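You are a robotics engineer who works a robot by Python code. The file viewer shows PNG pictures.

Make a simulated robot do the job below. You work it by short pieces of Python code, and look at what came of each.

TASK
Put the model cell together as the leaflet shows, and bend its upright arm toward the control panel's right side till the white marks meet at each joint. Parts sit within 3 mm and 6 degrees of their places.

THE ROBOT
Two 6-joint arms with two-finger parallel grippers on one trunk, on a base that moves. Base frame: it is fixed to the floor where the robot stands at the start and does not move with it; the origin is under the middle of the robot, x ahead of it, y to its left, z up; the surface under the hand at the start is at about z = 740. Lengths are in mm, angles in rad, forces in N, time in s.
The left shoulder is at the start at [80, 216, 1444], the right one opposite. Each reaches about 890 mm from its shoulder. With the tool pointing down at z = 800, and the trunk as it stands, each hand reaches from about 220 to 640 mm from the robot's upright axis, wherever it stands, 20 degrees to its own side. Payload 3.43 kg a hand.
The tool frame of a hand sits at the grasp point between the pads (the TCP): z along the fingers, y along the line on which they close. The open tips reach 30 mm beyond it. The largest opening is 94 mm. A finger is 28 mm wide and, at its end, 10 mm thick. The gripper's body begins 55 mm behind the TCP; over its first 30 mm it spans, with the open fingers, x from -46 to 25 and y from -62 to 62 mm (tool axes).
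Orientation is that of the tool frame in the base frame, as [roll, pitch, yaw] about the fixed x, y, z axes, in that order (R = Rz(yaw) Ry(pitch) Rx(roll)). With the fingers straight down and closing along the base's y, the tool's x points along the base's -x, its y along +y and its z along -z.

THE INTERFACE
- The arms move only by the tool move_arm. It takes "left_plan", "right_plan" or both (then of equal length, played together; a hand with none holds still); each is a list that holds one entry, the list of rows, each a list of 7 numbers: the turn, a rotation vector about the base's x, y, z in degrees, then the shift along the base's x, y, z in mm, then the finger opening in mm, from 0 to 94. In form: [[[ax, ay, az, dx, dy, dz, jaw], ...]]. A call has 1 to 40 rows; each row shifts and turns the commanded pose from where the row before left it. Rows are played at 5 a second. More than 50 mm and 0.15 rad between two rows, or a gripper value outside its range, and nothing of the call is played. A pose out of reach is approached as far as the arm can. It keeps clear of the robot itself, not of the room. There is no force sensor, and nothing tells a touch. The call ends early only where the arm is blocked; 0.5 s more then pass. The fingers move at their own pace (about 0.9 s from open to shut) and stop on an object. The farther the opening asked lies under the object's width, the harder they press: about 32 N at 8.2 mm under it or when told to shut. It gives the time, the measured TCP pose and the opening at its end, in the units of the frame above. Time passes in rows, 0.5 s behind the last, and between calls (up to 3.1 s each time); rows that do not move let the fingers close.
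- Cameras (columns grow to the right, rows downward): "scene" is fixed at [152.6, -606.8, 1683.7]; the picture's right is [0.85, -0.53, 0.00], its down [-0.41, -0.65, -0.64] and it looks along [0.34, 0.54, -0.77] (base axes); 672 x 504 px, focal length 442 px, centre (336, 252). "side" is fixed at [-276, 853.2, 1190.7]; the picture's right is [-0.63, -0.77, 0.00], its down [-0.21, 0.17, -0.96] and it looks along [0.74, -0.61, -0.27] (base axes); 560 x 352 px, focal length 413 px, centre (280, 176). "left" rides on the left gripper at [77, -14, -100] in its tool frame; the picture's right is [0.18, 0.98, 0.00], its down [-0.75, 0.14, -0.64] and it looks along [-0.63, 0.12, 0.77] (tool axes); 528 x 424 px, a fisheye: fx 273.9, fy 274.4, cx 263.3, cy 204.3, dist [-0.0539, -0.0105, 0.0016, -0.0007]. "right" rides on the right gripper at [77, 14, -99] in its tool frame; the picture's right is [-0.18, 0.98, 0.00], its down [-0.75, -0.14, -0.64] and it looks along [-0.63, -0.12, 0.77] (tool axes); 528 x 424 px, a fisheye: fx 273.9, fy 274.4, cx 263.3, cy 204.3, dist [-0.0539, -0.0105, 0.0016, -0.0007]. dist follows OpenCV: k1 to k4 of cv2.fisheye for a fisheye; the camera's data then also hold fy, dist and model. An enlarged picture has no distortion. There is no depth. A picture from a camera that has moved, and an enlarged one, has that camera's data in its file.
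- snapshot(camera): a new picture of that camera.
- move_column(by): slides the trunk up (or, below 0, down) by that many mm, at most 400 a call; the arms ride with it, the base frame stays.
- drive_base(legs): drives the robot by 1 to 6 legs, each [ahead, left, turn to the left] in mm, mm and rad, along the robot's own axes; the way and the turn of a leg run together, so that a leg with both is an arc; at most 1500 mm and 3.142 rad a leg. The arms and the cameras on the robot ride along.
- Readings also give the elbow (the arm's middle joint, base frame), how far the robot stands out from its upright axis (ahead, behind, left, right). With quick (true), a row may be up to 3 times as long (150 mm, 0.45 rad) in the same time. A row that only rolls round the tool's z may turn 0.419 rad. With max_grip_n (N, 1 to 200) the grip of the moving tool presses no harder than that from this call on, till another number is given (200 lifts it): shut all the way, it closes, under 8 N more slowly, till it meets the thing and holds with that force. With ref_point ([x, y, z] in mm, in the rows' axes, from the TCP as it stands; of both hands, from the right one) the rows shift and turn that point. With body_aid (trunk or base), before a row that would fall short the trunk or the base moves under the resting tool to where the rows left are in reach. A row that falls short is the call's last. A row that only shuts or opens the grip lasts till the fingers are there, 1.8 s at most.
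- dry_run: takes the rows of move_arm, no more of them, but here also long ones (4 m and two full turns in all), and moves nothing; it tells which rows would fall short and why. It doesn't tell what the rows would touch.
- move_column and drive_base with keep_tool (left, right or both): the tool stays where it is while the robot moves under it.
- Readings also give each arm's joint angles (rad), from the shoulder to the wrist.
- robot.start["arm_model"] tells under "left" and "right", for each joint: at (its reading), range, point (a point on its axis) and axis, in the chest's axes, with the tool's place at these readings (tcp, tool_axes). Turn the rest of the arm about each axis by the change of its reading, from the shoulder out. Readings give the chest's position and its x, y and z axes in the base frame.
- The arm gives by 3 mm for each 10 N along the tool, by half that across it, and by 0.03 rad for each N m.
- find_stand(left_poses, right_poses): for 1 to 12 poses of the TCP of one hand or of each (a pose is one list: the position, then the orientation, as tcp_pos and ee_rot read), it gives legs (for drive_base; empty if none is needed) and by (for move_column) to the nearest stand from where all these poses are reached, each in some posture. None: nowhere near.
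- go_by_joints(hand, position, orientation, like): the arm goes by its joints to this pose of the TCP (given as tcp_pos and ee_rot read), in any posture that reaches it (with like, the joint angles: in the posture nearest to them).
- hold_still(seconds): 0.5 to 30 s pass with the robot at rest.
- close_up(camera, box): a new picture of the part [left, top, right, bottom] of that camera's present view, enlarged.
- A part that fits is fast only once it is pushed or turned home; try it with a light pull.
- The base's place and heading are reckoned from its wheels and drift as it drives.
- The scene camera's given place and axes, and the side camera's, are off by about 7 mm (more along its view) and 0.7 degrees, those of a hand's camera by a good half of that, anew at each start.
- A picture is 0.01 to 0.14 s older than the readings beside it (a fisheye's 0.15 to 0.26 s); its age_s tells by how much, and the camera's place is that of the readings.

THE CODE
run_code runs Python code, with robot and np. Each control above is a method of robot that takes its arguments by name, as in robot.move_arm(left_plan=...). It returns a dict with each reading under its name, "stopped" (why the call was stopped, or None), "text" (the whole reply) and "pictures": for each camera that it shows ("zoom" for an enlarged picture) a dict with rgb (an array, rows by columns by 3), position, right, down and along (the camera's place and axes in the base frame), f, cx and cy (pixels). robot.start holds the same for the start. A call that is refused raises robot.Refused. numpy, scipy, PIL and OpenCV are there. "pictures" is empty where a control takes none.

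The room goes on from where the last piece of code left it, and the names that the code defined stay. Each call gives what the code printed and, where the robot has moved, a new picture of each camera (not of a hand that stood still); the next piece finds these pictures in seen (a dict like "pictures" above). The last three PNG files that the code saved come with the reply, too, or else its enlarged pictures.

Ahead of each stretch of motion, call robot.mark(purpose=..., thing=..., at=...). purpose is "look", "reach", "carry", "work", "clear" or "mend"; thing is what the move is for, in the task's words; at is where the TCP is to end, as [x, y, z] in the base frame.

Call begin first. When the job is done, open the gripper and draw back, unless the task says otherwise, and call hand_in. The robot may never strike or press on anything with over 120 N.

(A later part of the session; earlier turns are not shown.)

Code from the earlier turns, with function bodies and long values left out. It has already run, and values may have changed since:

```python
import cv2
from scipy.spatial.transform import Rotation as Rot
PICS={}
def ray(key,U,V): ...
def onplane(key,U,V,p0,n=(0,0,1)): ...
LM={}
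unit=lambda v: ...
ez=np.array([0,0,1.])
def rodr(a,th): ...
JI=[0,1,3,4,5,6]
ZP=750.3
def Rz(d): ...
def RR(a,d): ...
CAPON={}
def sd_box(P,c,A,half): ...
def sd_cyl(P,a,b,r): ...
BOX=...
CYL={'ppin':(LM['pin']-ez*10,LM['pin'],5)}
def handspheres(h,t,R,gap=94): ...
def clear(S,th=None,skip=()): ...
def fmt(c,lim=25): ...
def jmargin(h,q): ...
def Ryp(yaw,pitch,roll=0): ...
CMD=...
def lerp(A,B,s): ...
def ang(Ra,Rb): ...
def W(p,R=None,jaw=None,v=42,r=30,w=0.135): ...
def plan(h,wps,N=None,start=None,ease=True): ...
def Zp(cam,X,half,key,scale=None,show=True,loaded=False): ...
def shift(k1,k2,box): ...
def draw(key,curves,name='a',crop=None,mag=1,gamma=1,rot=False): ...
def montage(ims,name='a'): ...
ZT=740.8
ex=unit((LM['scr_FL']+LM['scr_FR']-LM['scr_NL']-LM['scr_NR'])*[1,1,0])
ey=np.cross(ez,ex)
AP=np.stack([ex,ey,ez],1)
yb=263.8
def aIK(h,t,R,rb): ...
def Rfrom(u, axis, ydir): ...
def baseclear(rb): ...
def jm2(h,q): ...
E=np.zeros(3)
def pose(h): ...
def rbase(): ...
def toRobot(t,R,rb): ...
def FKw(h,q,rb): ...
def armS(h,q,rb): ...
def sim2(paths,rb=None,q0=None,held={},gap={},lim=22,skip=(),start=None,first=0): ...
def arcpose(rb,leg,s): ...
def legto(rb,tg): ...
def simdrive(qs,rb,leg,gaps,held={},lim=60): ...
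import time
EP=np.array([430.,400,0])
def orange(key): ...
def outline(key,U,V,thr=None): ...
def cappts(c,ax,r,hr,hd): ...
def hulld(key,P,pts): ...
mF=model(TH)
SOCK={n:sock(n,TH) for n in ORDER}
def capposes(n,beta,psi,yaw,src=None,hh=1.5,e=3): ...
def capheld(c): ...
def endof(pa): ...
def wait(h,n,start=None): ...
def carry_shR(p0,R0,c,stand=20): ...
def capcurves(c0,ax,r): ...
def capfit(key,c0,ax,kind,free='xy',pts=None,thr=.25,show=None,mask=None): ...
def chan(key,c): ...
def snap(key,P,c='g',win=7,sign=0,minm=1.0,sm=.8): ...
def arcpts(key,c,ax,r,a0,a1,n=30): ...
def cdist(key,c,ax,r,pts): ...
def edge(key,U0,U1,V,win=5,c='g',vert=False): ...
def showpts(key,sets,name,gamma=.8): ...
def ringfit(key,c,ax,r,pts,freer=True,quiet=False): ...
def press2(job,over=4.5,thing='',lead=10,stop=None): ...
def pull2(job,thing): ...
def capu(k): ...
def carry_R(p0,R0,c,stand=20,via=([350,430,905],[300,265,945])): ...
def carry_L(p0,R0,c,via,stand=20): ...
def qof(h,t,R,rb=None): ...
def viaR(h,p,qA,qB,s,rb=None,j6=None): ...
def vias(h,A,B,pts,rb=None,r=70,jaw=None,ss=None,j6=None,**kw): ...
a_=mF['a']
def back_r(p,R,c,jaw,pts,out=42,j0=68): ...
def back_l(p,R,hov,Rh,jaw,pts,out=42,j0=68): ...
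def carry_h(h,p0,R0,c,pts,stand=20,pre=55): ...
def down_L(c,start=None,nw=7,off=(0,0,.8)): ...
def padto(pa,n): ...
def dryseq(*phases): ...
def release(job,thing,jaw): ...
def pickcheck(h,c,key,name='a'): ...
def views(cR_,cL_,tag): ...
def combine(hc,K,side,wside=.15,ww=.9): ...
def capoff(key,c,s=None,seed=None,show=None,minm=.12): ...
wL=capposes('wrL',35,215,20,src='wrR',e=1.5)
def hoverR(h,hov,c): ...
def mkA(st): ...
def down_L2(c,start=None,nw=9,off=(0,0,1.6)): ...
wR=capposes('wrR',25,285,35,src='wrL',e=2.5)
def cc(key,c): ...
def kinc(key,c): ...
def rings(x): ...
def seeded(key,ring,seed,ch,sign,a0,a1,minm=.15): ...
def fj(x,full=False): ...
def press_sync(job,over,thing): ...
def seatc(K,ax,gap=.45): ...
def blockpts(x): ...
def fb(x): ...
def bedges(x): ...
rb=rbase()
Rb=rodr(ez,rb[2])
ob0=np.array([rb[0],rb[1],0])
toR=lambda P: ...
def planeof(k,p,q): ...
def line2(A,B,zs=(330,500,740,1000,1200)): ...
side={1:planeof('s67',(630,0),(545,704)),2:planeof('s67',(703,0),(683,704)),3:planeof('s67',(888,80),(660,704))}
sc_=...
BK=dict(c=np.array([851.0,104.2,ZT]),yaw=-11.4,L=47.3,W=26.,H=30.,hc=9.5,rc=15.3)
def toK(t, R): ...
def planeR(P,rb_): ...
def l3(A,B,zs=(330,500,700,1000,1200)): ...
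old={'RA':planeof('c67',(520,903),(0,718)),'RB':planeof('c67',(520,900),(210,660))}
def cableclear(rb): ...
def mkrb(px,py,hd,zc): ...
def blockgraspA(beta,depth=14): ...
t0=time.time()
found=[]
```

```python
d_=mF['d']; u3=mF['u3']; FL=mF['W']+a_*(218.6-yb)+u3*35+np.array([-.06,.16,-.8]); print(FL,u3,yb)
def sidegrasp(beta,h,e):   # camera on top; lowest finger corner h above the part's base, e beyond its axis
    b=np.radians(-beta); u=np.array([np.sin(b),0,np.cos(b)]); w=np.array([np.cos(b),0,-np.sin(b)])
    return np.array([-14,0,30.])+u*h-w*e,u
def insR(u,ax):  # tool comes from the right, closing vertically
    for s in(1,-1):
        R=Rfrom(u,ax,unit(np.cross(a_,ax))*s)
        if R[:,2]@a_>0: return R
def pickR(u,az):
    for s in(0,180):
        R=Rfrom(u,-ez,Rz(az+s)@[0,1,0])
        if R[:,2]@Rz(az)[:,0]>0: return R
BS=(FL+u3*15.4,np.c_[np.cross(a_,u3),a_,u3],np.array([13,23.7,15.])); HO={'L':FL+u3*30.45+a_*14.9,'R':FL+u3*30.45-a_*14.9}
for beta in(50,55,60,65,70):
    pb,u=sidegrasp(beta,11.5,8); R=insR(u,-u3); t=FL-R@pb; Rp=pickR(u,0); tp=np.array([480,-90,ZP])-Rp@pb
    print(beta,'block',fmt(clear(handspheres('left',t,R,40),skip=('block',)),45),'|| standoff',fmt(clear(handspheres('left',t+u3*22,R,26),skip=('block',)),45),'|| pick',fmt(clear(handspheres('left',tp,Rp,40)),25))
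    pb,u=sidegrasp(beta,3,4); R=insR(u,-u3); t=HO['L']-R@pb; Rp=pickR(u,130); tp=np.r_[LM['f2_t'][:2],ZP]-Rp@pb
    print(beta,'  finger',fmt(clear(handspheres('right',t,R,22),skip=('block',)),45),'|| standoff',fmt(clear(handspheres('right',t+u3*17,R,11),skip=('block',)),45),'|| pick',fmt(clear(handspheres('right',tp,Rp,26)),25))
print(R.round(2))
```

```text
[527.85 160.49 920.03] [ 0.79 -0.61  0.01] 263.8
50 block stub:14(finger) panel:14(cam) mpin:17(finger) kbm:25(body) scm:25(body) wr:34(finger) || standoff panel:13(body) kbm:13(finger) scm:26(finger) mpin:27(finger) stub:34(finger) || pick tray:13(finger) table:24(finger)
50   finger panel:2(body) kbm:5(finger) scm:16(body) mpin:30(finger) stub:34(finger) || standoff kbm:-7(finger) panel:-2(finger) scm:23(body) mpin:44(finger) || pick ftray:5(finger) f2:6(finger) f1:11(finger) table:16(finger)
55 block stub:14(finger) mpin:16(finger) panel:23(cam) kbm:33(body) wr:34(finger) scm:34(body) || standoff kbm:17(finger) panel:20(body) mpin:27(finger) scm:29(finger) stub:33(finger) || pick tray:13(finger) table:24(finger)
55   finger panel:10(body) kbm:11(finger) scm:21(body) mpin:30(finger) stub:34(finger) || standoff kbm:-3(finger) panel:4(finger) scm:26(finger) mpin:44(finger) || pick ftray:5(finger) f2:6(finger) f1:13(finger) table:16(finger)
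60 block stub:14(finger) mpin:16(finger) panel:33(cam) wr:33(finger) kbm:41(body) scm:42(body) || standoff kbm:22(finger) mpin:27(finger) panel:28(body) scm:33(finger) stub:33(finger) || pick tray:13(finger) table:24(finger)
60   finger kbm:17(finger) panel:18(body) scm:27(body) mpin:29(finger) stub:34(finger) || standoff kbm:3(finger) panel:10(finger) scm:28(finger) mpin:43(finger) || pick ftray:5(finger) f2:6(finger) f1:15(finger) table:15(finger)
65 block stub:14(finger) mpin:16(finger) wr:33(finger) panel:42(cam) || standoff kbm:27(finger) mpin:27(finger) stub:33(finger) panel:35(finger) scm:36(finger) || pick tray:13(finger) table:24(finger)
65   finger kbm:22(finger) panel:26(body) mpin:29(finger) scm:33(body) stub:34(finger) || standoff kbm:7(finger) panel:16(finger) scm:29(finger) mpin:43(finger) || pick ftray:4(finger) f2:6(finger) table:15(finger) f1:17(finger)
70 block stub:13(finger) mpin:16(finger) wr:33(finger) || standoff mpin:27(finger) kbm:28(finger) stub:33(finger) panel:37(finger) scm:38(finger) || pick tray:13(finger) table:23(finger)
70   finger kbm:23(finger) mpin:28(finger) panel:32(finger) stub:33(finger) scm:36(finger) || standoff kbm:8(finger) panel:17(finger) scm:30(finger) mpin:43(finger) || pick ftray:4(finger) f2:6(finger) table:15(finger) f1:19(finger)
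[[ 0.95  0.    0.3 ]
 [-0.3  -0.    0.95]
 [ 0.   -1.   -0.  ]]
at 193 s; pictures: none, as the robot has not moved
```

```python
pbB,uB=sidegrasp(65,11.5,8); RiB=insR(uB,-u3); tiB=FL-RiB@pbB
pbF,uF=sidegrasp(68,3,4); RiF=insR(uF,-u3); tiF={s:HO[s]-RiF@pbF for s in 'LR'}
FPOS={'f1':np.r_[LM['f1_t'][:2],ZP],'f2':np.r_[LM['f2_t'][:2],ZP]}
def qq(h,t,R,rb_):
    qs=aIK(h,t,R,rb_)
    if qs is None: return None
    return qs[0] if qs[0][5]<0 else qs[1]
def score(h,t,R,rb_,arm=True):
    q=qq(h,t,R,rb_)
    if q is None: return -9,None
    m=min(jm2(h,q),q[3]-.15,-q[5]-.3); 
    if arm and m>0: m=min(m,min(v[0] for v in clear(armS(h,q,rb_)).values())/100)
    return m,q
res=[]
for hd in range(20,66,5):
    pxm=[px for px in range(170,20,-5) if cableclear(mkrb(px,0,hd,0))>=25][0]
    for py in range(-260,-99,20):
        if baseclear(mkrb(pxm,py,hd,0))<40: continue
        A=max((score('right',*blockgraspA(b),mkrb(pxm,py,hd,zc))[0],b,zc) for b in(7,10,13) for zc in(1175,1225,1275,1325))
        if A[0]<.14: continue
        for zc in(1225,1300,1375,1450):
            rb_=mkrb(pxm,py,hd,zc); F=min(score('right',tiF[s],RiF,rb_)[0] for s in 'LR'); Dl=score('left',tiB,RiB,rb_)[0]; Dr=score('right',tiB,RiB,rb_)[0]
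            Eb=max((min(score('right',FPOS[f]-pickR(uF,az)@pbF,pickR(uF,az),rb_,False)[0] for f in FPOS),az) for az in range(60,260,15))
            res.append((round(min(A[0]*1.5,F,Eb[0]),2),pxm,py,hd,zc,'A',np.round(A,2).tolist(),'F',round(F,2),'D',round(Dl,2),round(Dr,2),'E',round(Eb[0],2),Eb[1]))
res.sort(key=lambda r:-r[0])
for r_ in res[:25]: print(*r_)
```

```text
0.14 80 -140 40 1450 A [0.16, 7.0, 1225.0] F 0.21 D -9 0.26 E 0.14 195
0.12 85 -120 35 1450 A [0.15, 7.0, 1225.0] F 0.22 D -9 0.28 E 0.12 210
0.09 100 -100 25 1450 A [0.15, 7.0, 1175.0] F 0.26 D -9 0.32 E 0.09 90
0.09 90 -140 30 1450 A [0.16, 10.0, 1175.0] F 0.29 D -9 0.35 E 0.09 90
0.09 75 -200 45 1450 A [0.22, 10.0, 1225.0] F 0.26 D -9 0.32 E 0.09 180
0.09 75 -160 45 1450 A [0.15, 7.0, 1225.0] F 0.2 D -9 0.25 E 0.09 180
0.08 90 -120 30 1450 A [0.15, 7.0, 1175.0] F 0.26 D -9 0.32 E 0.08 90
0.08 80 -180 40 1450 A [0.19, 10.0, 1175.0] F 0.27 D -9 0.33 E 0.08 165
0.08 80 -160 40 1450 A [0.16, 10.0, 1175.0] F 0.24 D -9 0.29 E 0.08 210
0.08 75 -180 45 1450 A [0.17, 10.0, 1175.0] F 0.23 D -9 0.29 E 0.08 195
0.07 85 -180 35 1450 A [0.16, 13.0, 1175.0] F 0.31 D -9 0.37 E 0.07 150
0.07 85 -160 35 1450 A [0.18, 10.0, 1175.0] F 0.28 D -9 0.34 E 0.07 150
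0.06 70 -220 50 1450 A [0.22, 10.0, 1225.0] F 0.25 D -9 0.31 E 0.06 180
0.06 70 -200 50 1450 A [0.19, 10.0, 1225.0] F 0.22 D -9 0.28 E 0.06 195
0.03 70 -240 55 1450 A [0.2, 10.0, 1225.0] F 0.24 D -9 0.3 E 0.03 180
0.02 70 -220 55 1450 A [0.2, 10.0, 1225.0] F 0.02 D -9 0.26 E 0.03 180
0.02 65 -260 60 1450 A [0.2, 10.0, 1225.0] F 0.05 D -9 0.12 E 0.02 195
0.02 65 -240 60 1450 A [0.21, 10.0, 1275.0] F 0.02 D -9 0.08 E 0.03 180
0.01 70 -180 50 1450 A [0.14, 10.0, 1275.0] F 0.01 D -9 0.25 E 0.06 195
0.0 70 -260 65 1450 A [0.22, 10.0, 1275.0] F 0.0 D -9 0.06 E 0.0 180
-0.01 70 -160 50 1450 A [0.15, 7.0, 1275.0] F -0.01 D -9 0.04 E 0.07 180
-0.01 70 -200 55 1450 A [0.17, 7.0, 1275.0] F -0.01 D -9 0.05 E 0.03 195
-0.01 65 -220 60 1450 A [0.17, 7.0, 1275.0] F -0.01 D -9 0.05 E 0.03 195
-0.03 70 -180 55 1450 A [0.16, 7.0, 1275.0] F -0.03 D -9 0.02 E 0.03 180
-0.03 65 -200 60 1450 A [0.17, 7.0, 1275.0] F -0.03 D -9 0.02 E 0.03 180
at 193 s; pictures: none, as the robot has not moved
```

```python
res=[]
for hd in range(30,61,5):
    pxm=[px for px in range(170,20,-5) if cableclear(mkrb(px,0,hd,0))>=25][0]
    for py in range(-260,-119,20):
        if baseclear(mkrb(pxm,py,hd,0))<40: continue
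        for zc in(1175,1225,1275):
            rb_=mkrb(pxm,py,hd,zc); A=max((score('right',*blockgraspA(b),rb_)[0],b) for b in(7,10,13))
            if A[0]<.14: continue
            F=min(score('left',tiF[s],RiF,rb_)[0] for s in 'LR'); Dl=score('left',tiB,RiB,rb_)
            Eb=max((min(score('left',FPOS[f]-pickR(uF,az)@pbF,pickR(uF,az),rb_,False)[0] for f in FPOS),az) for az in range(-60,100,15))
            res.append((round(min(A[0]*1.2,F,Eb[0]),2),pxm,py,hd,zc,'A',np.round(A,2).tolist(),'F',round(F,2),'D',round(Dl[0],2),None if Dl[1] is None else Dl[1][JI].round(2).tolist(),'E',round(Eb[0],2),Eb[1]))
res.sort(key=lambda r:-r[0])
for r_ in res[:20]: print(*r_)
```

```text
0.19 90 -140 30 1175 A [0.16, 10.0] F 0.19 D 0.21 [-0.9, 0.35, 1.57, -1.62, -1.72, 2.79] E 0.25 -15
0.18 85 -180 35 1175 A [0.16, 13.0] F 0.18 D 0.2 [-0.88, 0.36, 1.55, -1.59, -1.62, 2.8] E 0.22 -60
0.17 90 -120 30 1175 A [0.15, 7.0] F 0.17 D 0.2 [-0.94, 0.37, 1.53, -1.63, -1.75, 2.81] E 0.25 -60
0.17 85 -160 35 1175 A [0.18, 10.0] F 0.17 D 0.19 [-0.92, 0.38, 1.52, -1.6, -1.66, 2.81] E 0.25 -15
0.14 80 -180 40 1175 A [0.19, 10.0] F 0.14 D 0.16 [-0.94, 0.42, 1.46, -1.58, -1.6, 2.84] E 0.27 -60
0.13 80 -160 40 1175 A [0.16, 10.0] F 0.13 D 0.15 [-0.98, 0.44, 1.43, -1.59, -1.63, 2.85] E 0.3 -60
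0.12 75 -200 45 1175 A [0.18, 10.0] F 0.12 D 0.14 [-0.97, 0.46, 1.39, -1.56, -1.54, 2.86] E 0.31 -60
0.1 75 -180 45 1175 A [0.17, 10.0] F 0.1 D 0.13 [-1.01, 0.48, 1.36, -1.57, -1.57, 2.87] E 0.33 -60
0.09 70 -220 50 1175 A [0.17, 10.0] F 0.09 D 0.11 [-0.99, 0.51, 1.32, -1.54, -1.48, 2.89] E 0.35 -60
0.07 70 -200 50 1175 A [0.18, 10.0] F 0.07 D 0.1 [-1.03, 0.52, 1.29, -1.55, -1.51, 2.9] E 0.36 -60
0.06 70 -180 50 1175 A [0.14, 10.0] F 0.06 D 0.09 [-1.07, 0.54, 1.26, -1.56, -1.55, 2.92] E 0.38 -60
0.06 70 -240 55 1175 A [0.18, 13.0] F 0.06 D 0.09 [-1.02, 0.54, 1.26, -1.53, -1.42, 2.91] E 0.38 -60
0.06 65 -200 60 1275 A [0.17, 7.0] F 0.06 D 0.07 [-1.15, 0.7, 0.67, -1.59, -1.46, -2.93] E 0.47 -60
0.05 70 -220 55 1175 A [0.17, 10.0] F 0.05 D 0.08 [-1.06, 0.56, 1.24, -1.54, -1.45, 2.92] E 0.39 -60
0.04 70 -200 55 1175 A [0.16, 10.0] F 0.04 D 0.07 [-1.09, 0.57, 1.21, -1.55, -1.49, 2.94] E 0.4 -60
0.03 65 -220 60 1275 A [0.17, 7.0] F 0.03 D 0.05 [-1.12, 0.67, 0.71, -1.6, -1.43, -2.95] E 0.45 -60
0.02 65 -260 60 1175 A [0.18, 13.0] F 0.02 D 0.05 [-1.05, 0.6, 1.16, -1.53, -1.36, 2.95] E 0.43 -60
0.02 65 -240 60 1275 A [0.21, 10.0] F 0.02 D 0.04 [-1.08, 0.65, 0.75, -1.6, -1.39, -2.97] E 0.45 -60
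0.01 70 -180 55 1275 A [0.16, 7.0] F 0.01 D 0.01 [-1.13, 0.63, 0.8, -1.58, -1.52, -2.99] E 0.43 -60
0.01 65 -240 60 1175 A [0.17, 10.0] F 0.01 D 0.04 [-1.08, 0.61, 1.14, -1.54, -1.39, 2.96] E 0.44 -60
at 193 s; pictures: none, as the robot has not moved
```

```python
for rb_ in(mkrb(85,-160,35,1175),):
    print(np.round(rb_,2),'base',round(baseclear(rb_)),'A',[ (b,np.round(score('right',*blockgraspA(b),rb_)[0],2)) for b in(8,10,12)],score('right',*blockgraspA(10),rb_)[1][JI].round(2))
    print('ins',[qq('left',t,R,rb_)[JI].round(2).tolist() for t,R in((tiB,RiB),(tiF['L']+u3*14,RiF),(tiF['R'],RiF),(tiF['R']-a_*60+u3*10,RiF))])
    for az in range(-60,121,15):
        R=pickR(uF,az); o=[qq('left',FPOS[f]-R@pbF,R,rb_) for f in('f1','f2')]; RB_=pickR(uB,az); o.append(qq('left',np.array([500,-70,ZP])-RB_@pbB,RB_,rb_))
        print(az,[None if q is None else q[JI].round(2).tolist() for q in o],fmt(clear(armS('left',o[0],rb_)),60) if o[0] is not None else '')
    for P in([500,-70],[540,-110],[470,-120],[560,-60]):
        for yaw in(-10,30,60):
            R=Ryp(yaw,80,0); q=qq('right',np.r_[P,ZP+18]-R[:,2]*30,R,rb_); print(P,yaw,None if q is None else q[JI].round(2),end=' | ')
        print()
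```

```text
[ 104.78 -147.8     0.61 1175.  ] base 63 A [(8, np.float64(0.16)), (10, np.float64(0.18)), (12, np.float64(0.14))] [-0.04  1.03  0.56 -0.13 -1.47  0.85]
ins [[-0.92, 0.38, 1.52, -1.6, -1.66, 2.81], [-0.93, 0.45, 1.41, -1.58, -1.62, 2.86], [-0.98, 0.39, 1.51, -1.6, -1.66, 2.82], [-1.1, 0.38, 1.52, -1.64, -1.78, 2.81]]
-60 [[-1.03, -0.14, 1.97, 0.78, -0.89, 2.32], [-1.15, -0.07, 1.9, 0.67, -0.82, 2.43], [-0.53, 0.01, 1.87, 1.0, -1.33, 2.06]] table:60(fore)
-45 [[-1.2, -0.2, 2.02, 0.29, -0.67, 2.84], [-1.31, -0.11, 1.94, 0.14, -0.65, 3.0], [-0.62, -0.1, 1.99, 0.81, -1.07, 2.28]] 
-30 [[-1.4, -0.19, 2.02, -0.39, -0.69, -2.74], [-1.48, -0.09, 1.92, -0.49, -0.73, -2.63], [-0.77, -0.18, 2.07, 0.45, -0.83, 2.67]] 
-15 [[-1.56, -0.12, 1.95, -0.82, -0.93, -2.27], [-1.62, -0.02, 1.84, -0.87, -0.97, -2.22], [-0.95, -0.2, 2.09, -0.11, -0.76, -3.03]] 
0 [[-1.67, -0.01, 1.83, -1.04, -1.21, -2.03], [-1.71, 0.1, 1.7, -1.06, -1.24, -1.99], [-1.13, -0.16, 2.05, -0.6, -0.91, -2.5]] 
15 [[-1.72, 0.13, 1.67, -1.15, -1.47, -1.86], [-1.75, 0.25, 1.52, -1.16, -1.49, -1.81], [-1.25, -0.06, 1.96, -0.89, -1.16, -2.19]] 
30 [[-1.73, 0.28, 1.46, -1.2, -1.7, -1.71], [-1.75, 0.41, 1.28, -1.2, -1.7, -1.64], [-1.33, 0.06, 1.82, -1.05, -1.42, -1.99]] 
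45 [[-1.7, 0.45, 1.22, -1.2, -1.89, -1.54], [-1.73, 0.59, 0.97, -1.16, -1.88, -1.44], [-1.35, 0.2, 1.64, -1.14, -1.64, -1.83]] 
60 [[-1.66, 0.63, 0.91, -1.12, -2.04, -1.32], [-1.69, 0.87, 0.45, -1.02, -1.96, -1.1], [-1.34, 0.34, 1.44, -1.17, -1.84, -1.68]] 
75 [[-1.61, 0.91, 0.38, -0.91, -2.08, -0.96], None, [-1.31, 0.5, 1.2, -1.15, -2.02, -1.5]] 
90 [None, None, [-1.26, 0.66, 0.92, -1.04, -2.15, -1.27]] 
105 [None, None, [-1.2, 0.88, 0.51, -0.84, -2.2, -0.93]] 
120 [None, None, None] 
[500, -70] -10 [-0.3  -0.06  2.38 -0.2  -2.24  0.96] | [500, -70] 30 [-0.22 -0.11  2.43 -0.06 -2.16  0.27] | [500, -70] 60 [-0.14 -0.11  2.43  0.06 -2.16 -0.26] | 
[540, -110] -10 [-0.1  -0.06  2.39 -0.17 -2.21  0.77] | [540, -110] 30 [-0.   -0.1   2.42 -0.02 -2.15  0.08] | [540, -110] 60 [ 0.08 -0.09  2.41  0.1  -2.17 -0.45] | 
[470, -120] -10 [-0.27 -0.22  2.54 -0.19 -2.22  0.94] | [470, -120] 30 [-0.17 -0.27  2.58 -0.05 -2.14  0.22] | [470, -120] 60 [-0.06 -0.27  2.58  0.08 -2.14 -0.33] | 
[560, -60] -10 [-0.17  0.06  2.25 -0.18 -2.2   0.85] | [560, -60] 30 [-0.1   0.02  2.29 -0.04 -2.14  0.16] | [560, -60] 60 [-0.03  0.03  2.28  0.08 -2.15 -0.36] |
at 193 s; pictures: none, as the robot has not moved
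```

```python
res=[]
for hd in(0,10,20,30,40):
  for px in(-100,-50,0,40):
    for py in(-240,-180,-120,-60,0):
        if baseclear(mkrb(px,py,hd,0))<40: continue
        for zc in(1250,1300,1350,1400):
            rb_=mkrb(px,py,hd,zc); S_=[score('right',t,R,rb_,False) for t,R in((tiB,RiB),(tiF['L']+u3*14,RiF),(tiF['R'],RiF))]; F=min(s[0] for s in S_)
            if F<.2: continue
            qi=S_[1][1]
            def ev(t,R):
                m,q=score('right',t,R,rb_,False); return -9 if q is None else min(m,(-q[5]-.45)*2,(2.2-abs(q[6]-qi[6]))*2)
            Eb=max((round(min(ev(FPOS[f]-pickR(uF,az)@pbF,pickR(uF,az)) for f in FPOS),2),-abs(az-72),az) for az in range(30,121,10))
            res.append((round(min(F,Eb[0]),2),px,py,hd,zc,'F',round(F,2),qi[JI].round(2).tolist(),'E',Eb[0],Eb[2],qq('right',FPOS['f1']-pickR(uF,Eb[2])@pbF,pickR(uF,Eb[2]),rb_)[JI].round(2).tolist()))
res.sort(key=lambda r:-r[0])
for r_ in res[:25]: print(*r_)
```

```text
0.32 0 -60 0 1400 F 0.32 [-0.41, 0.57, 0.47, 1.96, -1.0, 2.49] E 0.32 80 [0.49, 0.14, 0.91, 1.09, -1.63, 0.98]
0.32 -100 -120 30 1400 F 0.35 [0.1, 0.54, 0.52, 1.95, -0.98, 2.51] E 0.32 80 [1.01, 0.12, 0.94, 1.09, -1.63, 0.98]
0.31 -50 0 10 1400 F 0.31 [-0.08, 0.54, 0.51, 1.85, -1.12, 2.56] E 0.38 70 [0.83, 0.21, 0.81, 1.09, -1.61, 0.95]
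0.29 0 0 0 1400 F 0.29 [-0.29, 0.48, 0.63, 1.84, -1.08, 2.61] E 0.35 70 [0.65, 0.15, 0.9, 1.09, -1.62, 0.98]
0.28 40 -240 0 1350 F 0.28 [-0.77, 0.67, 0.47, 2.19, -0.67, 2.4] E 0.31 100 [-0.04, -0.04, 1.31, 1.17, -1.58, 1.24]
0.28 -100 -60 30 1400 F 0.28 [0.23, 0.45, 0.67, 1.84, -1.06, 2.62] E 0.33 70 [1.18, 0.13, 0.93, 1.09, -1.63, 0.98]
0.26 -50 -60 20 1400 F 0.27 [-0.01, 0.39, 0.78, 1.85, -1.0, 2.65] E 0.26 80 [0.95, 0.14, 0.91, 1.02, -1.72, 0.93]
0.24 0 -180 0 1350 F 0.3 [-0.63, 0.68, 0.45, 2.07, -0.78, 2.48] E 0.24 90 [0.14, -0.0, 1.27, 1.16, -1.58, 1.24]
0.24 40 -120 0 1400 F 0.37 [-0.56, 0.46, 0.66, 2.01, -0.84, 2.52] E 0.24 90 [0.36, 0.04, 1.04, 1.06, -1.68, 0.98]
0.24 0 -120 10 1400 F 0.35 [-0.36, 0.44, 0.69, 1.98, -0.86, 2.55] E 0.24 90 [0.56, 0.06, 1.01, 1.05, -1.7, 0.96]
0.24 0 -60 10 1400 F 0.26 [-0.23, 0.35, 0.84, 1.86, -0.95, 2.67] E 0.24 80 [0.76, 0.06, 1.01, 1.03, -1.72, 0.95]
0.24 -50 -120 20 1400 F 0.35 [-0.13, 0.48, 0.63, 1.96, -0.91, 2.54] E 0.24 90 [0.76, 0.13, 0.92, 1.03, -1.71, 0.93]
0.24 -100 0 30 1400 F 0.24 [0.36, 0.42, 0.73, 1.76, -1.17, 2.68] E 0.36 60 [1.32, 0.16, 0.88, 1.1, -1.6, 0.98]
0.24 -100 -120 40 1400 F 0.26 [0.32, 0.36, 0.83, 1.84, -0.98, 2.67] E 0.24 80 [1.3, 0.11, 0.95, 1.02, -1.73, 0.93]
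0.23 40 -60 0 1400 F 0.28 [-0.44, 0.36, 0.83, 1.88, -0.92, 2.65] E 0.23 80 [0.56, 0.03, 1.04, 1.05, -1.7, 0.97]
0.23 -50 -240 30 1400 F 0.3 [-0.17, 0.58, 0.45, 2.21, -0.79, 2.32] E 0.23 100 [0.67, 0.03, 1.05, 1.08, -1.65, 1.0]
0.23 -100 -180 40 1400 F 0.34 [0.2, 0.44, 0.69, 1.96, -0.89, 2.56] E 0.23 90 [1.11, 0.1, 0.96, 1.03, -1.72, 0.94]
0.22 -50 -60 0 1350 F 0.22 [-0.38, 0.7, 0.4, 1.9, -1.0, 2.57] E 0.3 80 [0.41, 0.18, 1.05, 1.13, -1.65, 1.16]
0.22 40 0 0 1400 F 0.22 [-0.3, 0.3, 0.92, 1.79, -1.04, 2.73] E 0.26 70 [0.74, 0.06, 1.01, 1.05, -1.7, 0.96]
0.22 -50 -240 20 1350 F 0.33 [-0.35, 0.63, 0.54, 2.09, -0.71, 2.49] E 0.22 100 [0.4, 0.02, 1.24, 1.14, -1.65, 1.2]
0.22 -50 0 20 1400 F 0.22 [0.12, 0.35, 0.85, 1.77, -1.11, 2.71] E 0.3 70 [1.11, 0.18, 0.86, 1.03, -1.7, 0.92]
0.22 -100 -240 30 1350 F 0.31 [-0.12, 0.65, 0.49, 2.06, -0.76, 2.5] E 0.22 100 [0.63, 0.09, 1.16, 1.12, -1.7, 1.16]
0.21 0 0 10 1400 F 0.21 [-0.1, 0.3, 0.92, 1.77, -1.06, 2.73] E 0.26 70 [0.93, 0.1, 0.97, 1.03, -1.71, 0.95]
0.21 0 -240 20 1400 F 0.33 [-0.41, 0.56, 0.48, 2.27, -0.74, 2.29] E 0.21 110 [0.39, 0.06, 1.01, 1.05, -1.7, 0.96]
0.21 -100 -60 40 1400 F 0.21 [0.46, 0.32, 0.89, 1.76, -1.1, 2.73] E 0.28 70 [1.47, 0.14, 0.91, 1.03, -1.71, 0.93]
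at 193 s; pictures: none, as the robot has not moved
```

```python
from scipy.optimize import minimize
def allS(h,q,rb_,gap,held=None):
    P,Q=FKw(h,q,rb_); S=np.r_[handspheres(h,P,Q,gap),armS(h,q,rb_)]
    if held is not None: S=np.r_[S,np.c_[held[:,:3]@Q.T+P,held[:,3],np.full(len(held),6)]]
    return S,P,Q
def bez(qA,c1,c2,qB,s): return (1-s)**3*qA+3*s*(1-s)**2*c1+3*s*s*(1-s)*c2+s**3*qB
def jopt(h,qA,qB,rb_,gap,held=None,target=35,skip=(),n=13,iters=25,x0=None):
    idx=JI; cA=clear(allS(h,qA,rb_,gap,held)[0],None,skip); cB=clear(allS(h,qB,rb_,gap,held)[0],None,skip); ss=np.linspace(0,1,n+2)
    def ctl(x):
        c1,c2=qA+(qB-qA)/3,qA+(qB-qA)*2/3; c1[idx]+=x[:6]; c2[idx]+=x[6:]; return c1,c2
    def cost(x):
        c1,c2=ctl(x); c=0; prev=None
        for s in ss:
            q=bez(qA,c1,c2,qB,s); S,P,Q=allS(h,q,rb_,gap,held)
            if prev is not None: c+=n*(np.sum((P-prev[0])**2)+(ang(Q,prev[1])*200)**2+np.sum((q-prev[2])**2)*60**2)/1e5
            prev=(P,Q,q)
            if 0<s<1:
                for k,v in clear(S,None,skip).items():
                    need=min(target,cA[k][0]+s*120,cB[k][0]+(1-s)*120); c+=max(0,need-v[0])**2/100
                c+=max(0,.15-jm2(h,q))**2*300
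        return c
    r=minimize(cost,np.zeros(12) if x0 is None else x0,method='L-BFGS-B',options=dict(maxiter=iters,eps=2e-3)); c1,c2=ctl(r.x)
    return [FKw(h,bez(qA,c1,c2,qB,s),rb_) for s in np.linspace(0,1,9)[1:-1]],r.x
def fromR(p,R,rb_): Rb=rodr(ez,rb_[2]); return Rb@np.array([p[0],p[1],0])+[rb_[0],rb_[1],p[2]],Rb@R
rb=rbase(); S2=mkrb(78,-185,42,1215); S3=mkrb(-20,-130,20,1400)
print('S2',np.round(S2,2),baseclear(S2),cableclear(S2),[(b,round(score('right',*blockgraspA(b),S2)[0],2)) for b in(7,9,11)])
st={'right':(CMD['right'][0]-wR['ax']*2.3,CMD['right'][1],50),'left':(CMD['left'][0]-wL['ax']*2.3,CMD['left'][1],50)}
TR=fromR([480,-250,975],Ryp(-45,55),rb); TL=fromR([390,230,985],Ryp(-30,60),rb)
def mkT(st):
    p,R,_=st['right']; A=(p-a_*42,R); pr=plan('right',[W(A[0],v=20,r=20)]+vias('right',A,TR,[(A[0]+TR[0])/2+[-15,-10,0]],jaw=64)+[W(*TR)],start=st['right'])
    p,R,_=st['left']; A=(p+a_*40,R); pl2=plan('left',[W(A[0],v=20,r=20)]+vias('left',A,TL,[[540,400,970],[450,520,985]],jaw=64)+[W(*TL)],start=st['left']); return pr,pl2
pr,pl2=mkT(st); q=sim2({'right':pr,'left':pl2},start=st,first=2,lim=45); dryseq({'right':pr,'left':pl2})
leg=legto(rb,S2); print(leg); simdrive(q,rb,leg,{'left':64,'right':64},lim=110)
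print('cable',min(cableclear(arcpose(rb,leg,s)) for s in np.linspace(0,1,30)))
for h in q: print(h,'at S2',FKw(h,q[h],S2)[0],fmt(clear(allS(h,q[h],S2,64)[0]),110))
t0=time.time(); tg,Rg=blockgraspA(9); qB=qof('right',tg-Rg[:,2]*40,Rg,S2)
vi,xin=jopt('right',q['right'],qB,S2,64,skip=('block',),target=38); print(time.time()-t0,[v[0].round().tolist() for v in vi])
stS2={h:(*FKw(h,q[h],S2),64) for h in q}
pin=plan('right',[W(*v,r=60) for v in vi]+[W(tg-Rg[:,2]*40,Rg,r=15),W(tg,v=15)],start=stS2['right']); sim2({'right':pin},rb=S2,q0=q,start=stS2,lim=45)
```

```text
S2 [ 101.04 -173.49    0.73 1215.  ] 58.79490234232301 25.004080501524413 [(7, -9), (9, np.float64(0.2)), (11, np.float64(0.18))]
right: rows 16 ikerr 0.0 jm 0.02 dq 0.19 |j6| 1.18 q [-0.15  0.14  2.3  -0.53 -1.99  0.61] | wr:34(finger) el:35(finger)
left: rows 18 ikerr 51.8 jm 0.00 dq 0.16 |j6| 1.43 q [ 0.29 -0.02  2.57  0.45 -2.01 -0.49] | wr:40(finger)
   arms apart (104, 0)
left hand would fall short: row 15, 16, 17 (row 15: joint 5 at its end (1 is at the shoulder); short by 21.0 mm and 0.07 rad; the last pose is in reach with the trunk moved by 50.0 mm; with body_aid the robot looks for a place from which the rows are in reach)
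[-0.599858900646914, -740.284564306095, 0.9928063094973201]
left end [254.88 277.78 990.95] el:91(finger) upper:107(finger)
right end [625.03 -38.1  975.  ] el:35(finger) panel:54(body) upper:56(finger) scm:71(body) kbm:77(finger) wr:82(finger) stub:99(finger) fore:101(finger) f1:103(upper) sh:109(finger) mpin:109(finger)
base clear 51
cable 25.004080501524413
left at S2 [254.88 277.78 927.05] sh:62(finger) upper:81(finger) el:93(finger)
right at S2 [625.03 -38.1  911.1 ] f1:48(upper) panel:54(body) tray:60(upper) ftray:62(upper) table:64(upper) f2:66(upper) scm:70(body) kbm:73(body) leaflet:94(finger)
33.94366145133972 [[703.0, -116.0, 896.0], [758.0, -177.0, 876.0], [799.0, -212.0, 855.0], [835.0, -215.0, 835.0], [864.0, -183.0, 819.0], [882.0, -116.0, 811.0], [878.0, -17.0, 813.0]]
right: rows 20 ikerr 0.0 jm 0.02 dq 0.21 |j6| 1.34 q [ 0.08  1.05  0.39 -0.12 -1.34  0.88] | leaflet:-43(wrist) block:8(finger) wall:10(body) table:15(finger) panel:20(fore) lfoot:23(finger) f1:36(upper)
   arms apart (303, 0)
at 193 s; pictures: scene, side
```

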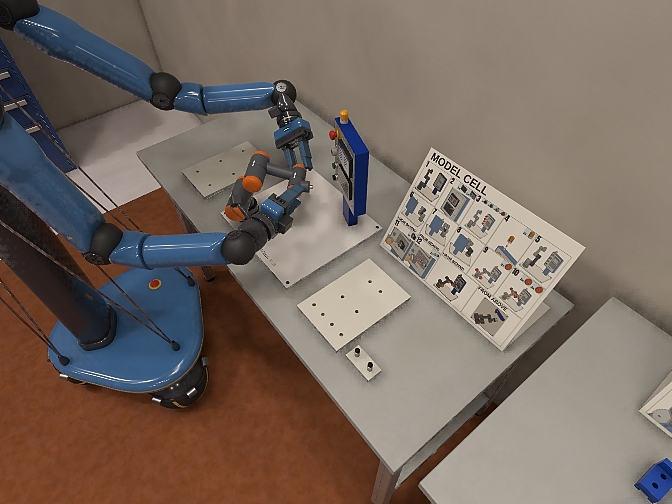

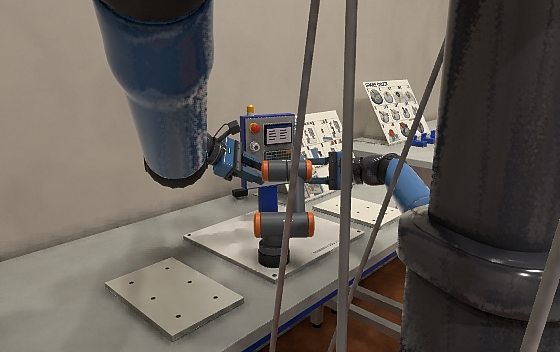

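```python
def blockgraspA(beta,gam=0,depth=14):
    R=Ryp(BK['yaw'],90-beta,0); R=RR(Rz(BK['yaw'])[:,0],-gam)@R   # gam>0: wrist leans left
    return BK['c']+ez*(BK['H']-depth+14*np.sin(np.radians(beta)))-R[:,2]*30,R
res=[]
for beta in(6,9,12,15):
  for gam in(0,4):
    tg,Rg=blockgraspA(beta,gam); c=clear(handspheres('right',tg,Rg,62),None,('block','table','lfoot')); hc=min(v[0] for v in c.values())
    for hd in range(40,86,5):
        pxm=[px for px in range(170,20,-5) if cableclear(mkrb(px,0,hd,0))>=22][0]
        for py in range(-320,-139,15):
            rb_=mkrb(pxm,py,hd,1279)
            if baseclear(rb_)<40: continue
            q=qq('right',tg,Rg,rb_)
            if q is None or q[3]<.3: continue
            c=clear(armS('right',q,rb_)); res.append((round(min(hc,min(v[0] for v in c.values())),1),beta,gam,pxm,py,hd,round(hc),fmt(c,40),q[JI].round(2).tolist(),round(baseclear(rb_))))
res.sort(key=lambda r:-r[0])
for gam in(0,4):
    for r_ in [r for r in res if r[2]==gam][:10]: print(*r_)
```

```text
20.9 12 0 75 -290 70 28 panel:21(fore) leaflet:26(fore) [0.52, 0.84, 0.61, -0.17, -1.32, 0.93] 49
20.8 9 0 70 -230 60 23 leaflet:21(fore) panel:22(fore) [0.4, 0.9, 0.49, -0.12, -1.29, 0.87] 73
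20.8 12 0 80 -305 75 28 panel:21(fore) leaflet:26(fore) [0.61, 0.79, 0.71, -0.17, -1.37, 0.92] 47
20.7 12 0 70 -275 65 28 panel:21(fore) leaflet:27(fore) [0.43, 0.92, 0.45, -0.17, -1.24, 0.95] 48
20.5 9 0 70 -245 65 23 leaflet:21(fore) panel:21(fore) [0.49, 0.85, 0.6, -0.12, -1.34, 0.86] 76
20.4 9 0 70 -260 65 23 leaflet:20(fore) panel:25(fore) [0.47, 0.91, 0.47, -0.12, -1.28, 0.89] 62
19.5 9 0 75 -290 70 23 leaflet:19(fore) panel:28(fore) [0.53, 0.89, 0.51, -0.13, -1.3, 0.91] 49
19.4 9 0 75 -260 70 23 leaflet:19(fore) panel:21(fore) [0.58, 0.79, 0.72, -0.12, -1.4, 0.86] 76
19.3 9 0 75 -275 70 23 leaflet:19(fore) panel:24(fore) [0.56, 0.83, 0.63, -0.12, -1.36, 0.88] 63
18.8 9 0 80 -275 75 23 leaflet:19(fore) panel:21(fore) [0.67, 0.74, 0.8, -0.12, -1.44, 0.85] 63
19.6 9 4 80 -305 75 20 panel:20(fore) leaflet:28(fore) [0.61, 0.94, 0.4, -0.17, -1.31, 0.94] 47
16.2 9 4 80 -290 75 20 panel:16(fore) leaflet:28(fore) [0.63, 0.86, 0.56, -0.17, -1.38, 0.9] 55
16.0 9 4 75 -275 70 20 panel:16(fore) leaflet:29(fore) [0.54, 0.95, 0.4, -0.17, -1.3, 0.92] 63
15.8 9 4 85 -305 80 20 panel:16(fore) leaflet:27(fore) [0.72, 0.82, 0.66, -0.17, -1.43, 0.89] 42
14.5 12 4 75 -290 70 26 panel:14(fore) leaflet:36(fore) [0.5, 0.96, 0.36, -0.22, -1.26, 0.97] 49
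14.1 6 4 70 -230 65 14 panel:15(fore) leaflet:24(fore) [0.51, 0.99, 0.31, -0.13, -1.28, 0.86] 90
14.1 6 4 75 -260 70 14 panel:18(fore) leaflet:22(fore) [0.57, 0.95, 0.4, -0.13, -1.33, 0.87] 76
14.1 6 4 75 -245 70 14 panel:14(fore) leaflet:22(fore) [0.6, 0.87, 0.55, -0.13, -1.4, 0.84] 85
14.1 6 4 80 -290 75 14 leaflet:21(fore) panel:22(fore) [0.64, 0.94, 0.42, -0.13, -1.34, 0.89] 55
14.1 6 4 80 -275 75 14 panel:18(fore) leaflet:21(fore) [0.66, 0.86, 0.57, -0.13, -1.41, 0.86] 63
at 193 s; pictures: none, as the robot has not moved
```

```python
S2=mkrb(70,-248,63,1279); tg,Rg=blockgraspA(10); print(np.round(S2,2),baseclear(S2),cableclear(S2),score('right',tg,Rg,S2))
def wayin(x,A,B): return [A]+[(x[5*i:5*i+3]*100,Ryp(x[5*i+3]*50,x[5*i+4]*50)) for i in range(len(x)//5)]+[B]
def optway(h,A,B,x0,rb_,gap,held=None,target=34,skip=(),iters=25,ns=4,freeA=False):
    cB=clear(allS(h,qq(h,*B,rb_),rb_,gap,held)[0],None,skip)
    def cost(x):
        K=wayin(x,A,B)[1 if freeA else 0:]; c=0
        for i in range(len(K)-1):
            c+=(np.sum((K[i][0]-K[i+1][0])**2)+(ang(K[i][1],K[i+1][1])*200)**2)/3e4
            for s in(np.arange(ns)+(0 if freeA else 1))/ns:
                P,Q=lerp(K[i],K[i+1],s); q=qq(h,P,Q,rb_)
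                if q is None: c+=30; continue
                S=np.r_[handspheres(h,P,Q,gap),armS(h,q,rb_)]
                if held is not None: S=np.r_[S,np.c_[held[:,:3]@Q.T+P,held[:,3],np.full(len(held),6)]]
                dB=np.linalg.norm(P-B[0])
                for k,v in clear(S,None,skip).items(): c+=max(0,min(target,cB[k][0]+dB*.2)-v[0])**2/100
                c+=max(0,.14-jm2(h,q))**2*400+max(0,.3-q[3])**2*100
        return c
    r=minimize(cost,x0,method='L-BFGS-B',options=dict(maxiter=iters,eps=3e-3)); print('cost',cost(x0),r.fun); return r.x
Bp=(tg+np.array([-8,0,38]),Ryp(BK['yaw'],79))
x0=np.array([5.8,-.9,9.7,0,1.0, 7.1,-.5,9.5,0,1.25, 7.8,.4,9.3,-.1,1.45, 8.2,.95,8.8,-.2,1.55])
t0=time.time(); xw=optway('right',None,Bp,x0,S2,64,skip=('block',),freeA=True); print(time.time()-t0); print((xw.reshape(-1,5)*[100,100,100,50,50]).round())
K=wayin(xw,None,Bp)[1:]; stS2={'right':(*K[0],64),'left':(*fromR([420,230,985],Ryp(-30,45),S2),64)}; qS2={h:qof(h,*stS2[h][:2],S2) for h in stS2}; print(qS2)
pin=plan('right',[W(*v,r=40) for v in K[1:-1]]+[W(*Bp,r=15),W(tg,Rg,v=15)],start=stS2['right']); sim2({'right':pin},rb=S2,q0=qS2,start=stS2,lim=45)
```

```text
[ 101.17 -237.      1.1  1279.  ] 65.87037121280966 25.448094570232286 (np.float64(0.2084477991187049), array([ 0.44,  0.88,  0.  ,  0.53, -0.14, -1.3 ,  0.89]))
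cost 180.06760407953345 75.73398093146254
154.34953379631042
[[604. -67. 949. -10.  42.]
 [663. -48. 980.   5.  50.]
 [808.  53. 926.  14.  71.]
 [809. 145. 853.  -2.  96.]]
{'right': array([ 0.03, -0.14,  0.  ,  2.39, -0.81, -1.8 ,  0.86]), 'left': array([ 0.38, -0.12,  0.  ,  2.54,  0.61, -1.82, -0.56])}
right: rows 16 ikerr 0.1 jm 0.15 dq 0.28 |j6| 1.30 q [ 0.44  0.88  0.53 -0.14 -1.3   0.89] | leaflet:-10(finger) block:8(finger) panel:13(fore) table:15(finger) lfoot:23(finger) wall:25(body)
   arms apart (303, 0)
at 193 s; pictures: none, as the robot has not moved
```

```python
OBS_B=[BOX[k] for k in('panel','leaflet','wall','scm','kbm','post')]; OBS_C=[CYL['mlamp']]
HS0={g_:handspheres('right',np.zeros(3),np.eye(3),g_) for g_ in(48,62)}
def heldblock(pc,A):  # centre of the collar's underside and block axes, in the tool frame
    return np.array([[*(pc+A@[x,y,z]),r] for x,y,z,r in[(s*5,y,z,8.5) for s in(1,-1) for y in(-15.5,0,15.5) for z in(17.5,22)]+[(10.5*np.cos(t),10.5*np.sin(t),4.8,5) for t in np.linspace(0,6.28,9)[:-1]]])
HB=heldblock(Rg.T@(BK['c']-tg),Rg.T@Rz(BK['yaw']))
SS=np.r_[HS0[48][:,:4],HB]
def fastc(P,Q,rb_):
    q=qq('right',P,Q,rb_)
    if q is None: return None,None
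    S=np.r_[np.c_[SS[:,:3]@Q.T+P,SS[:,3]],armS('right',q,rb_)[:,:4]]
    return np.array([(sd_box(S[:,:3],*b)-S[:,3]).min() for b in OBS_B]+[(sd_cyl(S[:,:3],*c)-S[:,3]).min() for c in OBS_C]),q
def wcost(x,rb_,target=30,ns=4):
    K=wayin(x,None,Bp)[1:]; c=0
    for i in range(len(K)-1):
        c+=(np.sum((K[i][0]-K[i+1][0])**2)+(ang(K[i][1],K[i+1][1])*200)**2)/3e4
        for s in np.arange(ns)/ns:
            d,q=fastc(*lerp(K[i],K[i+1],s),rb_)
            if d is None: c+=20; continue
            c+=np.sum(np.maximum(0,target-d)**2)/100+max(0,.13-jm2('right',q))**2*400+max(0,.3-q[3])**2*100
    return c+np.sum((x[:3]-[5.6,-1.2,9.7])**2)*.5
x=np.array([5.6,-1.2,9.7,.76,.9, 6.9,-.1,9.5,.76,1.15, 7.7,.7,9.4,.6,1.35, 8.15,1.0,8.8,.1,1.5]); rng=np.random.default_rng(0); c=wcost(x,S2); t0=time.time(); print(c); sg=.12; it=0
while time.time()-t0<100:
    m=rng.random(20)<.25; y=x+rng.normal(size=20)*sg*m*rng.choice([.3,1,2]); cy=wcost(y,S2); it+=1
    if cy<c: x,c=y,cy
xw=x; print(it,c); print((xw.reshape(-1,5)*[100,100,100,50,50]).round())
K=wayin(xw,None,Bp)[1:]; stS2['right']=(*K[0],50); qS2={h:qof(h,*stS2[h][:2],S2) for h in stS2}; print(qS2)
pin=plan('right',[W(*v,r=40) for v in K[1:-1]]+[W(*Bp,r=15,jaw=62),W(tg,Rg,v=15)],start=stS2['right']); sim2({'right':pin},rb=S2,q0=qS2,start=stS2,lim=45)
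print([fastc(P,Q,S2)[0][:3].round().tolist() for P,Q,j in pin])
```

```text
201.54449967309102
2666 8.375371657427815
[[ 641.  -65.  961.   60.   53.]
 [ 697.    4.  988.   55.   55.]
 [ 769.   89. 1014.   50.   53.]
 [ 821.  133.  927.   11.   95.]]
{'right': array([ 0.75, -0.04,  0.  ,  2.44,  0.41, -1.85, -0.46]), 'left': array([ 0.38, -0.12,  0.  ,  2.54,  0.61, -1.82, -0.56])}
right: rows 20 ikerr 0.1 jm 0.11 dq 0.19 |j6| 1.30 q [ 0.44  0.88  0.53 -0.14 -1.3   0.89] | block:7(finger) table:15(finger) panel:16(fore) leaflet:20(body) lfoot:24(finger) wall:25(body)
   arms apart (303, 0)
[[81.0, 99.0, 238.0], [62.0, 88.0, 220.0], [45.0, 71.0, 193.0], [34.0, 53.0, 165.0], [30.0, 38.0, 136.0], [44.0, 30.0, 107.0], [35.0, 31.0, 94.0], [27.0, 28.0, 88.0], [28.0, 28.0, 84.0], [31.0, 31.0, 72.0], [27.0, 29.0, 58.0], [26.0, 27.0, 45.0], [27.0, 28.0, 34.0], [23.0, 27.0, 30.0], [19.0, 22.0, 31.0], [17.0, 20.0, 33.0], [16.0, 21.0, 33.0], [17.0, 26.0, 30.0], [19.0, 26.0, 27.0], [21.0, 23.0, 25.0]]
at 193 s; pictures: none, as the robot has not moved
```

```python
rb=rbase(); pT,RT=toRobot(np.array([632,-82,961.]),Ryp(58,52),S2); print(pT)
TR=fromR([pT[0],pT[1],961],RT,rb); TL=fromR([450,320,950],Ryp(-20,45),rb); print(TR[0],TL[0])
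def mkT(st):
    p,R,_=st['right']; A=(p-a_*42,R); pr=plan('right',[W(A[0],v=20,r=25)]+vias('right',A,TR,[(A[0]+TR[0])/2+[10,-20,0]],jaw=50)+[W(*TR)],start=st['right'])
    p,R,_=st['left']; A=(p+a_*40,R); pl2=plan('left',[W(A[0],v=20,r=20)]+vias('left',A,TL,[[555,430,950],[510,570,955]],jaw=50)+[W(*TL)],start=st['left']); return pr,pl2
pr,pl2=mkT(st); q=sim2({'right':pr,'left':pl2},start=st,first=2,lim=45); dryseq({'right':pr,'left':pl2})
leg=legto(rb,S2); print(leg); simdrive(q,rb,leg,{'left':50,'right':50},lim=130)
print('cable',min(cableclear(arcpose(rb,leg,s)) for s in np.linspace(0,1,30)),[np.round(arcpose(rb,leg,s)[:2]).tolist() for s in(.25,.5,.75)])
```

```text
[ 379.09 -402.6  -318.  ]
[198.06  30.64 961.  ] [452.19 710.78 950.  ]
right: rows 17 ikerr 0.0 jm 0.08 dq 0.09 |j6| 1.18 q [ 0.79 -0.09  2.48  0.43 -1.83 -0.47] | wr:37(finger)
left: rows 19 ikerr 0.0 jm 0.22 dq 0.15 |j6| 1.43 q [ 0.58 -0.06  2.34  0.61 -1.71 -0.66] | wr:41(finger)
   arms apart (102, 0)
every row is in reach
[-168.44051267583242, -817.8246021841481, 1.3593254524161293]
left end [ 20.35 309.23 950.  ] 
right end [632. -82. 961.] panel:107(finger) f1:108(upper) f2:109(upper) leaflet:114(finger) table:118(upper) ftray:124(upper) kbm:128(finger) scm:129(finger) tray:129(upper)
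base clear 51
cable 25.448094570232286 [[-125.0, 318.0], [-115.0, 111.0], [-37.0, -82.0]]
at 193 s; pictures: scene, side
```

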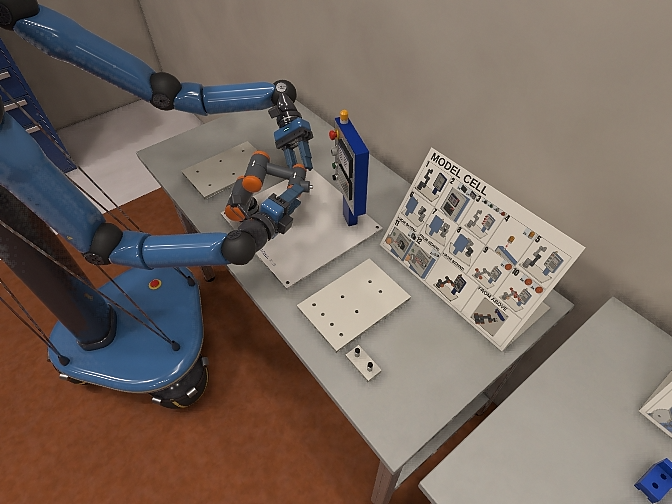

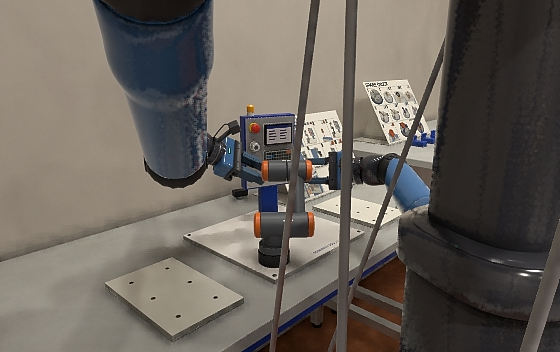

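```python
release({'left':(wL['ax'],2.0),'right':(wR['ax'],2.4)},'small caps',50)
Zp('scene',(SOCK['wrR']+SOCK['wrL'])/2,56,'c68',show=False); Zp('right',SOCK['wrR']-wR['ax']*3,45,'r68',show=False); Zp('left',SOCK['wrL']-wL['ax']*3,45,'l68',show=False)
print('model',shift('c65','c68',(590,365,660,490)),'L cap',shift('c65','c68',(490,215,550,262)))
def aff(k1,k2,box):
    s=2; x0_,y0_,x1_,y1_=[v//s for v in box]; a=PICS[k1]['rgb'].astype(np.float32).mean(2); b=PICS[k2]['rgb'].astype(np.float32).mean(2)
    c=cv2.matchTemplate(b,a[y0_:y1_,x0_:x1_],cv2.TM_CCOEFF_NORMED); j,i=np.unravel_index(c.argmax(),c.shape); return (i-x0_)*s,(j-y0_)*s
for k1,k2,box in(('l65','l68',(380,200,700,520)),('r65','r68',(400,100,720,420))):
    du,dv=aff(k1,k2,box); print(k1,du,dv)
    montage([draw(k1,[],None,crop=(100,100,1040,620),mag=.75,gamma=.6),draw(k2,[],None,crop=(100+du,100+dv,1040+du,620+dv),mag=.75,gamma=.6)],k1[0])
draw('c68',[],'c',crop=(300,120,700,620),mag=2.2)
```

```text
left t= 194.5 tcp [551.84 256.3  924.7 ] err [ 0.86 -1.6  -1.48] tool-frame [-1.34 -0.51  1.85] rot [0.13 0.17 0.07] gap 49.7 fk [ 1.97 -0.22  0.59] zc 1278.9
right t= 194.5 tcp [468.71 143.53 920.9 ] err [-0.85  0.38  0.78] tool-frame [ 0.88  0.52 -0.65] rot [0.2  0.01 0.61] gap 50.6 fk [-0.54  0.36  2.4 ] zc 1278.9
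model [0.17 0.03] L cap [-4.14 -0.41]
l65 -4 14
r65 -18 28
at 195 s; pictures: scene, right, left, side, l.png, r.png, c.png
```

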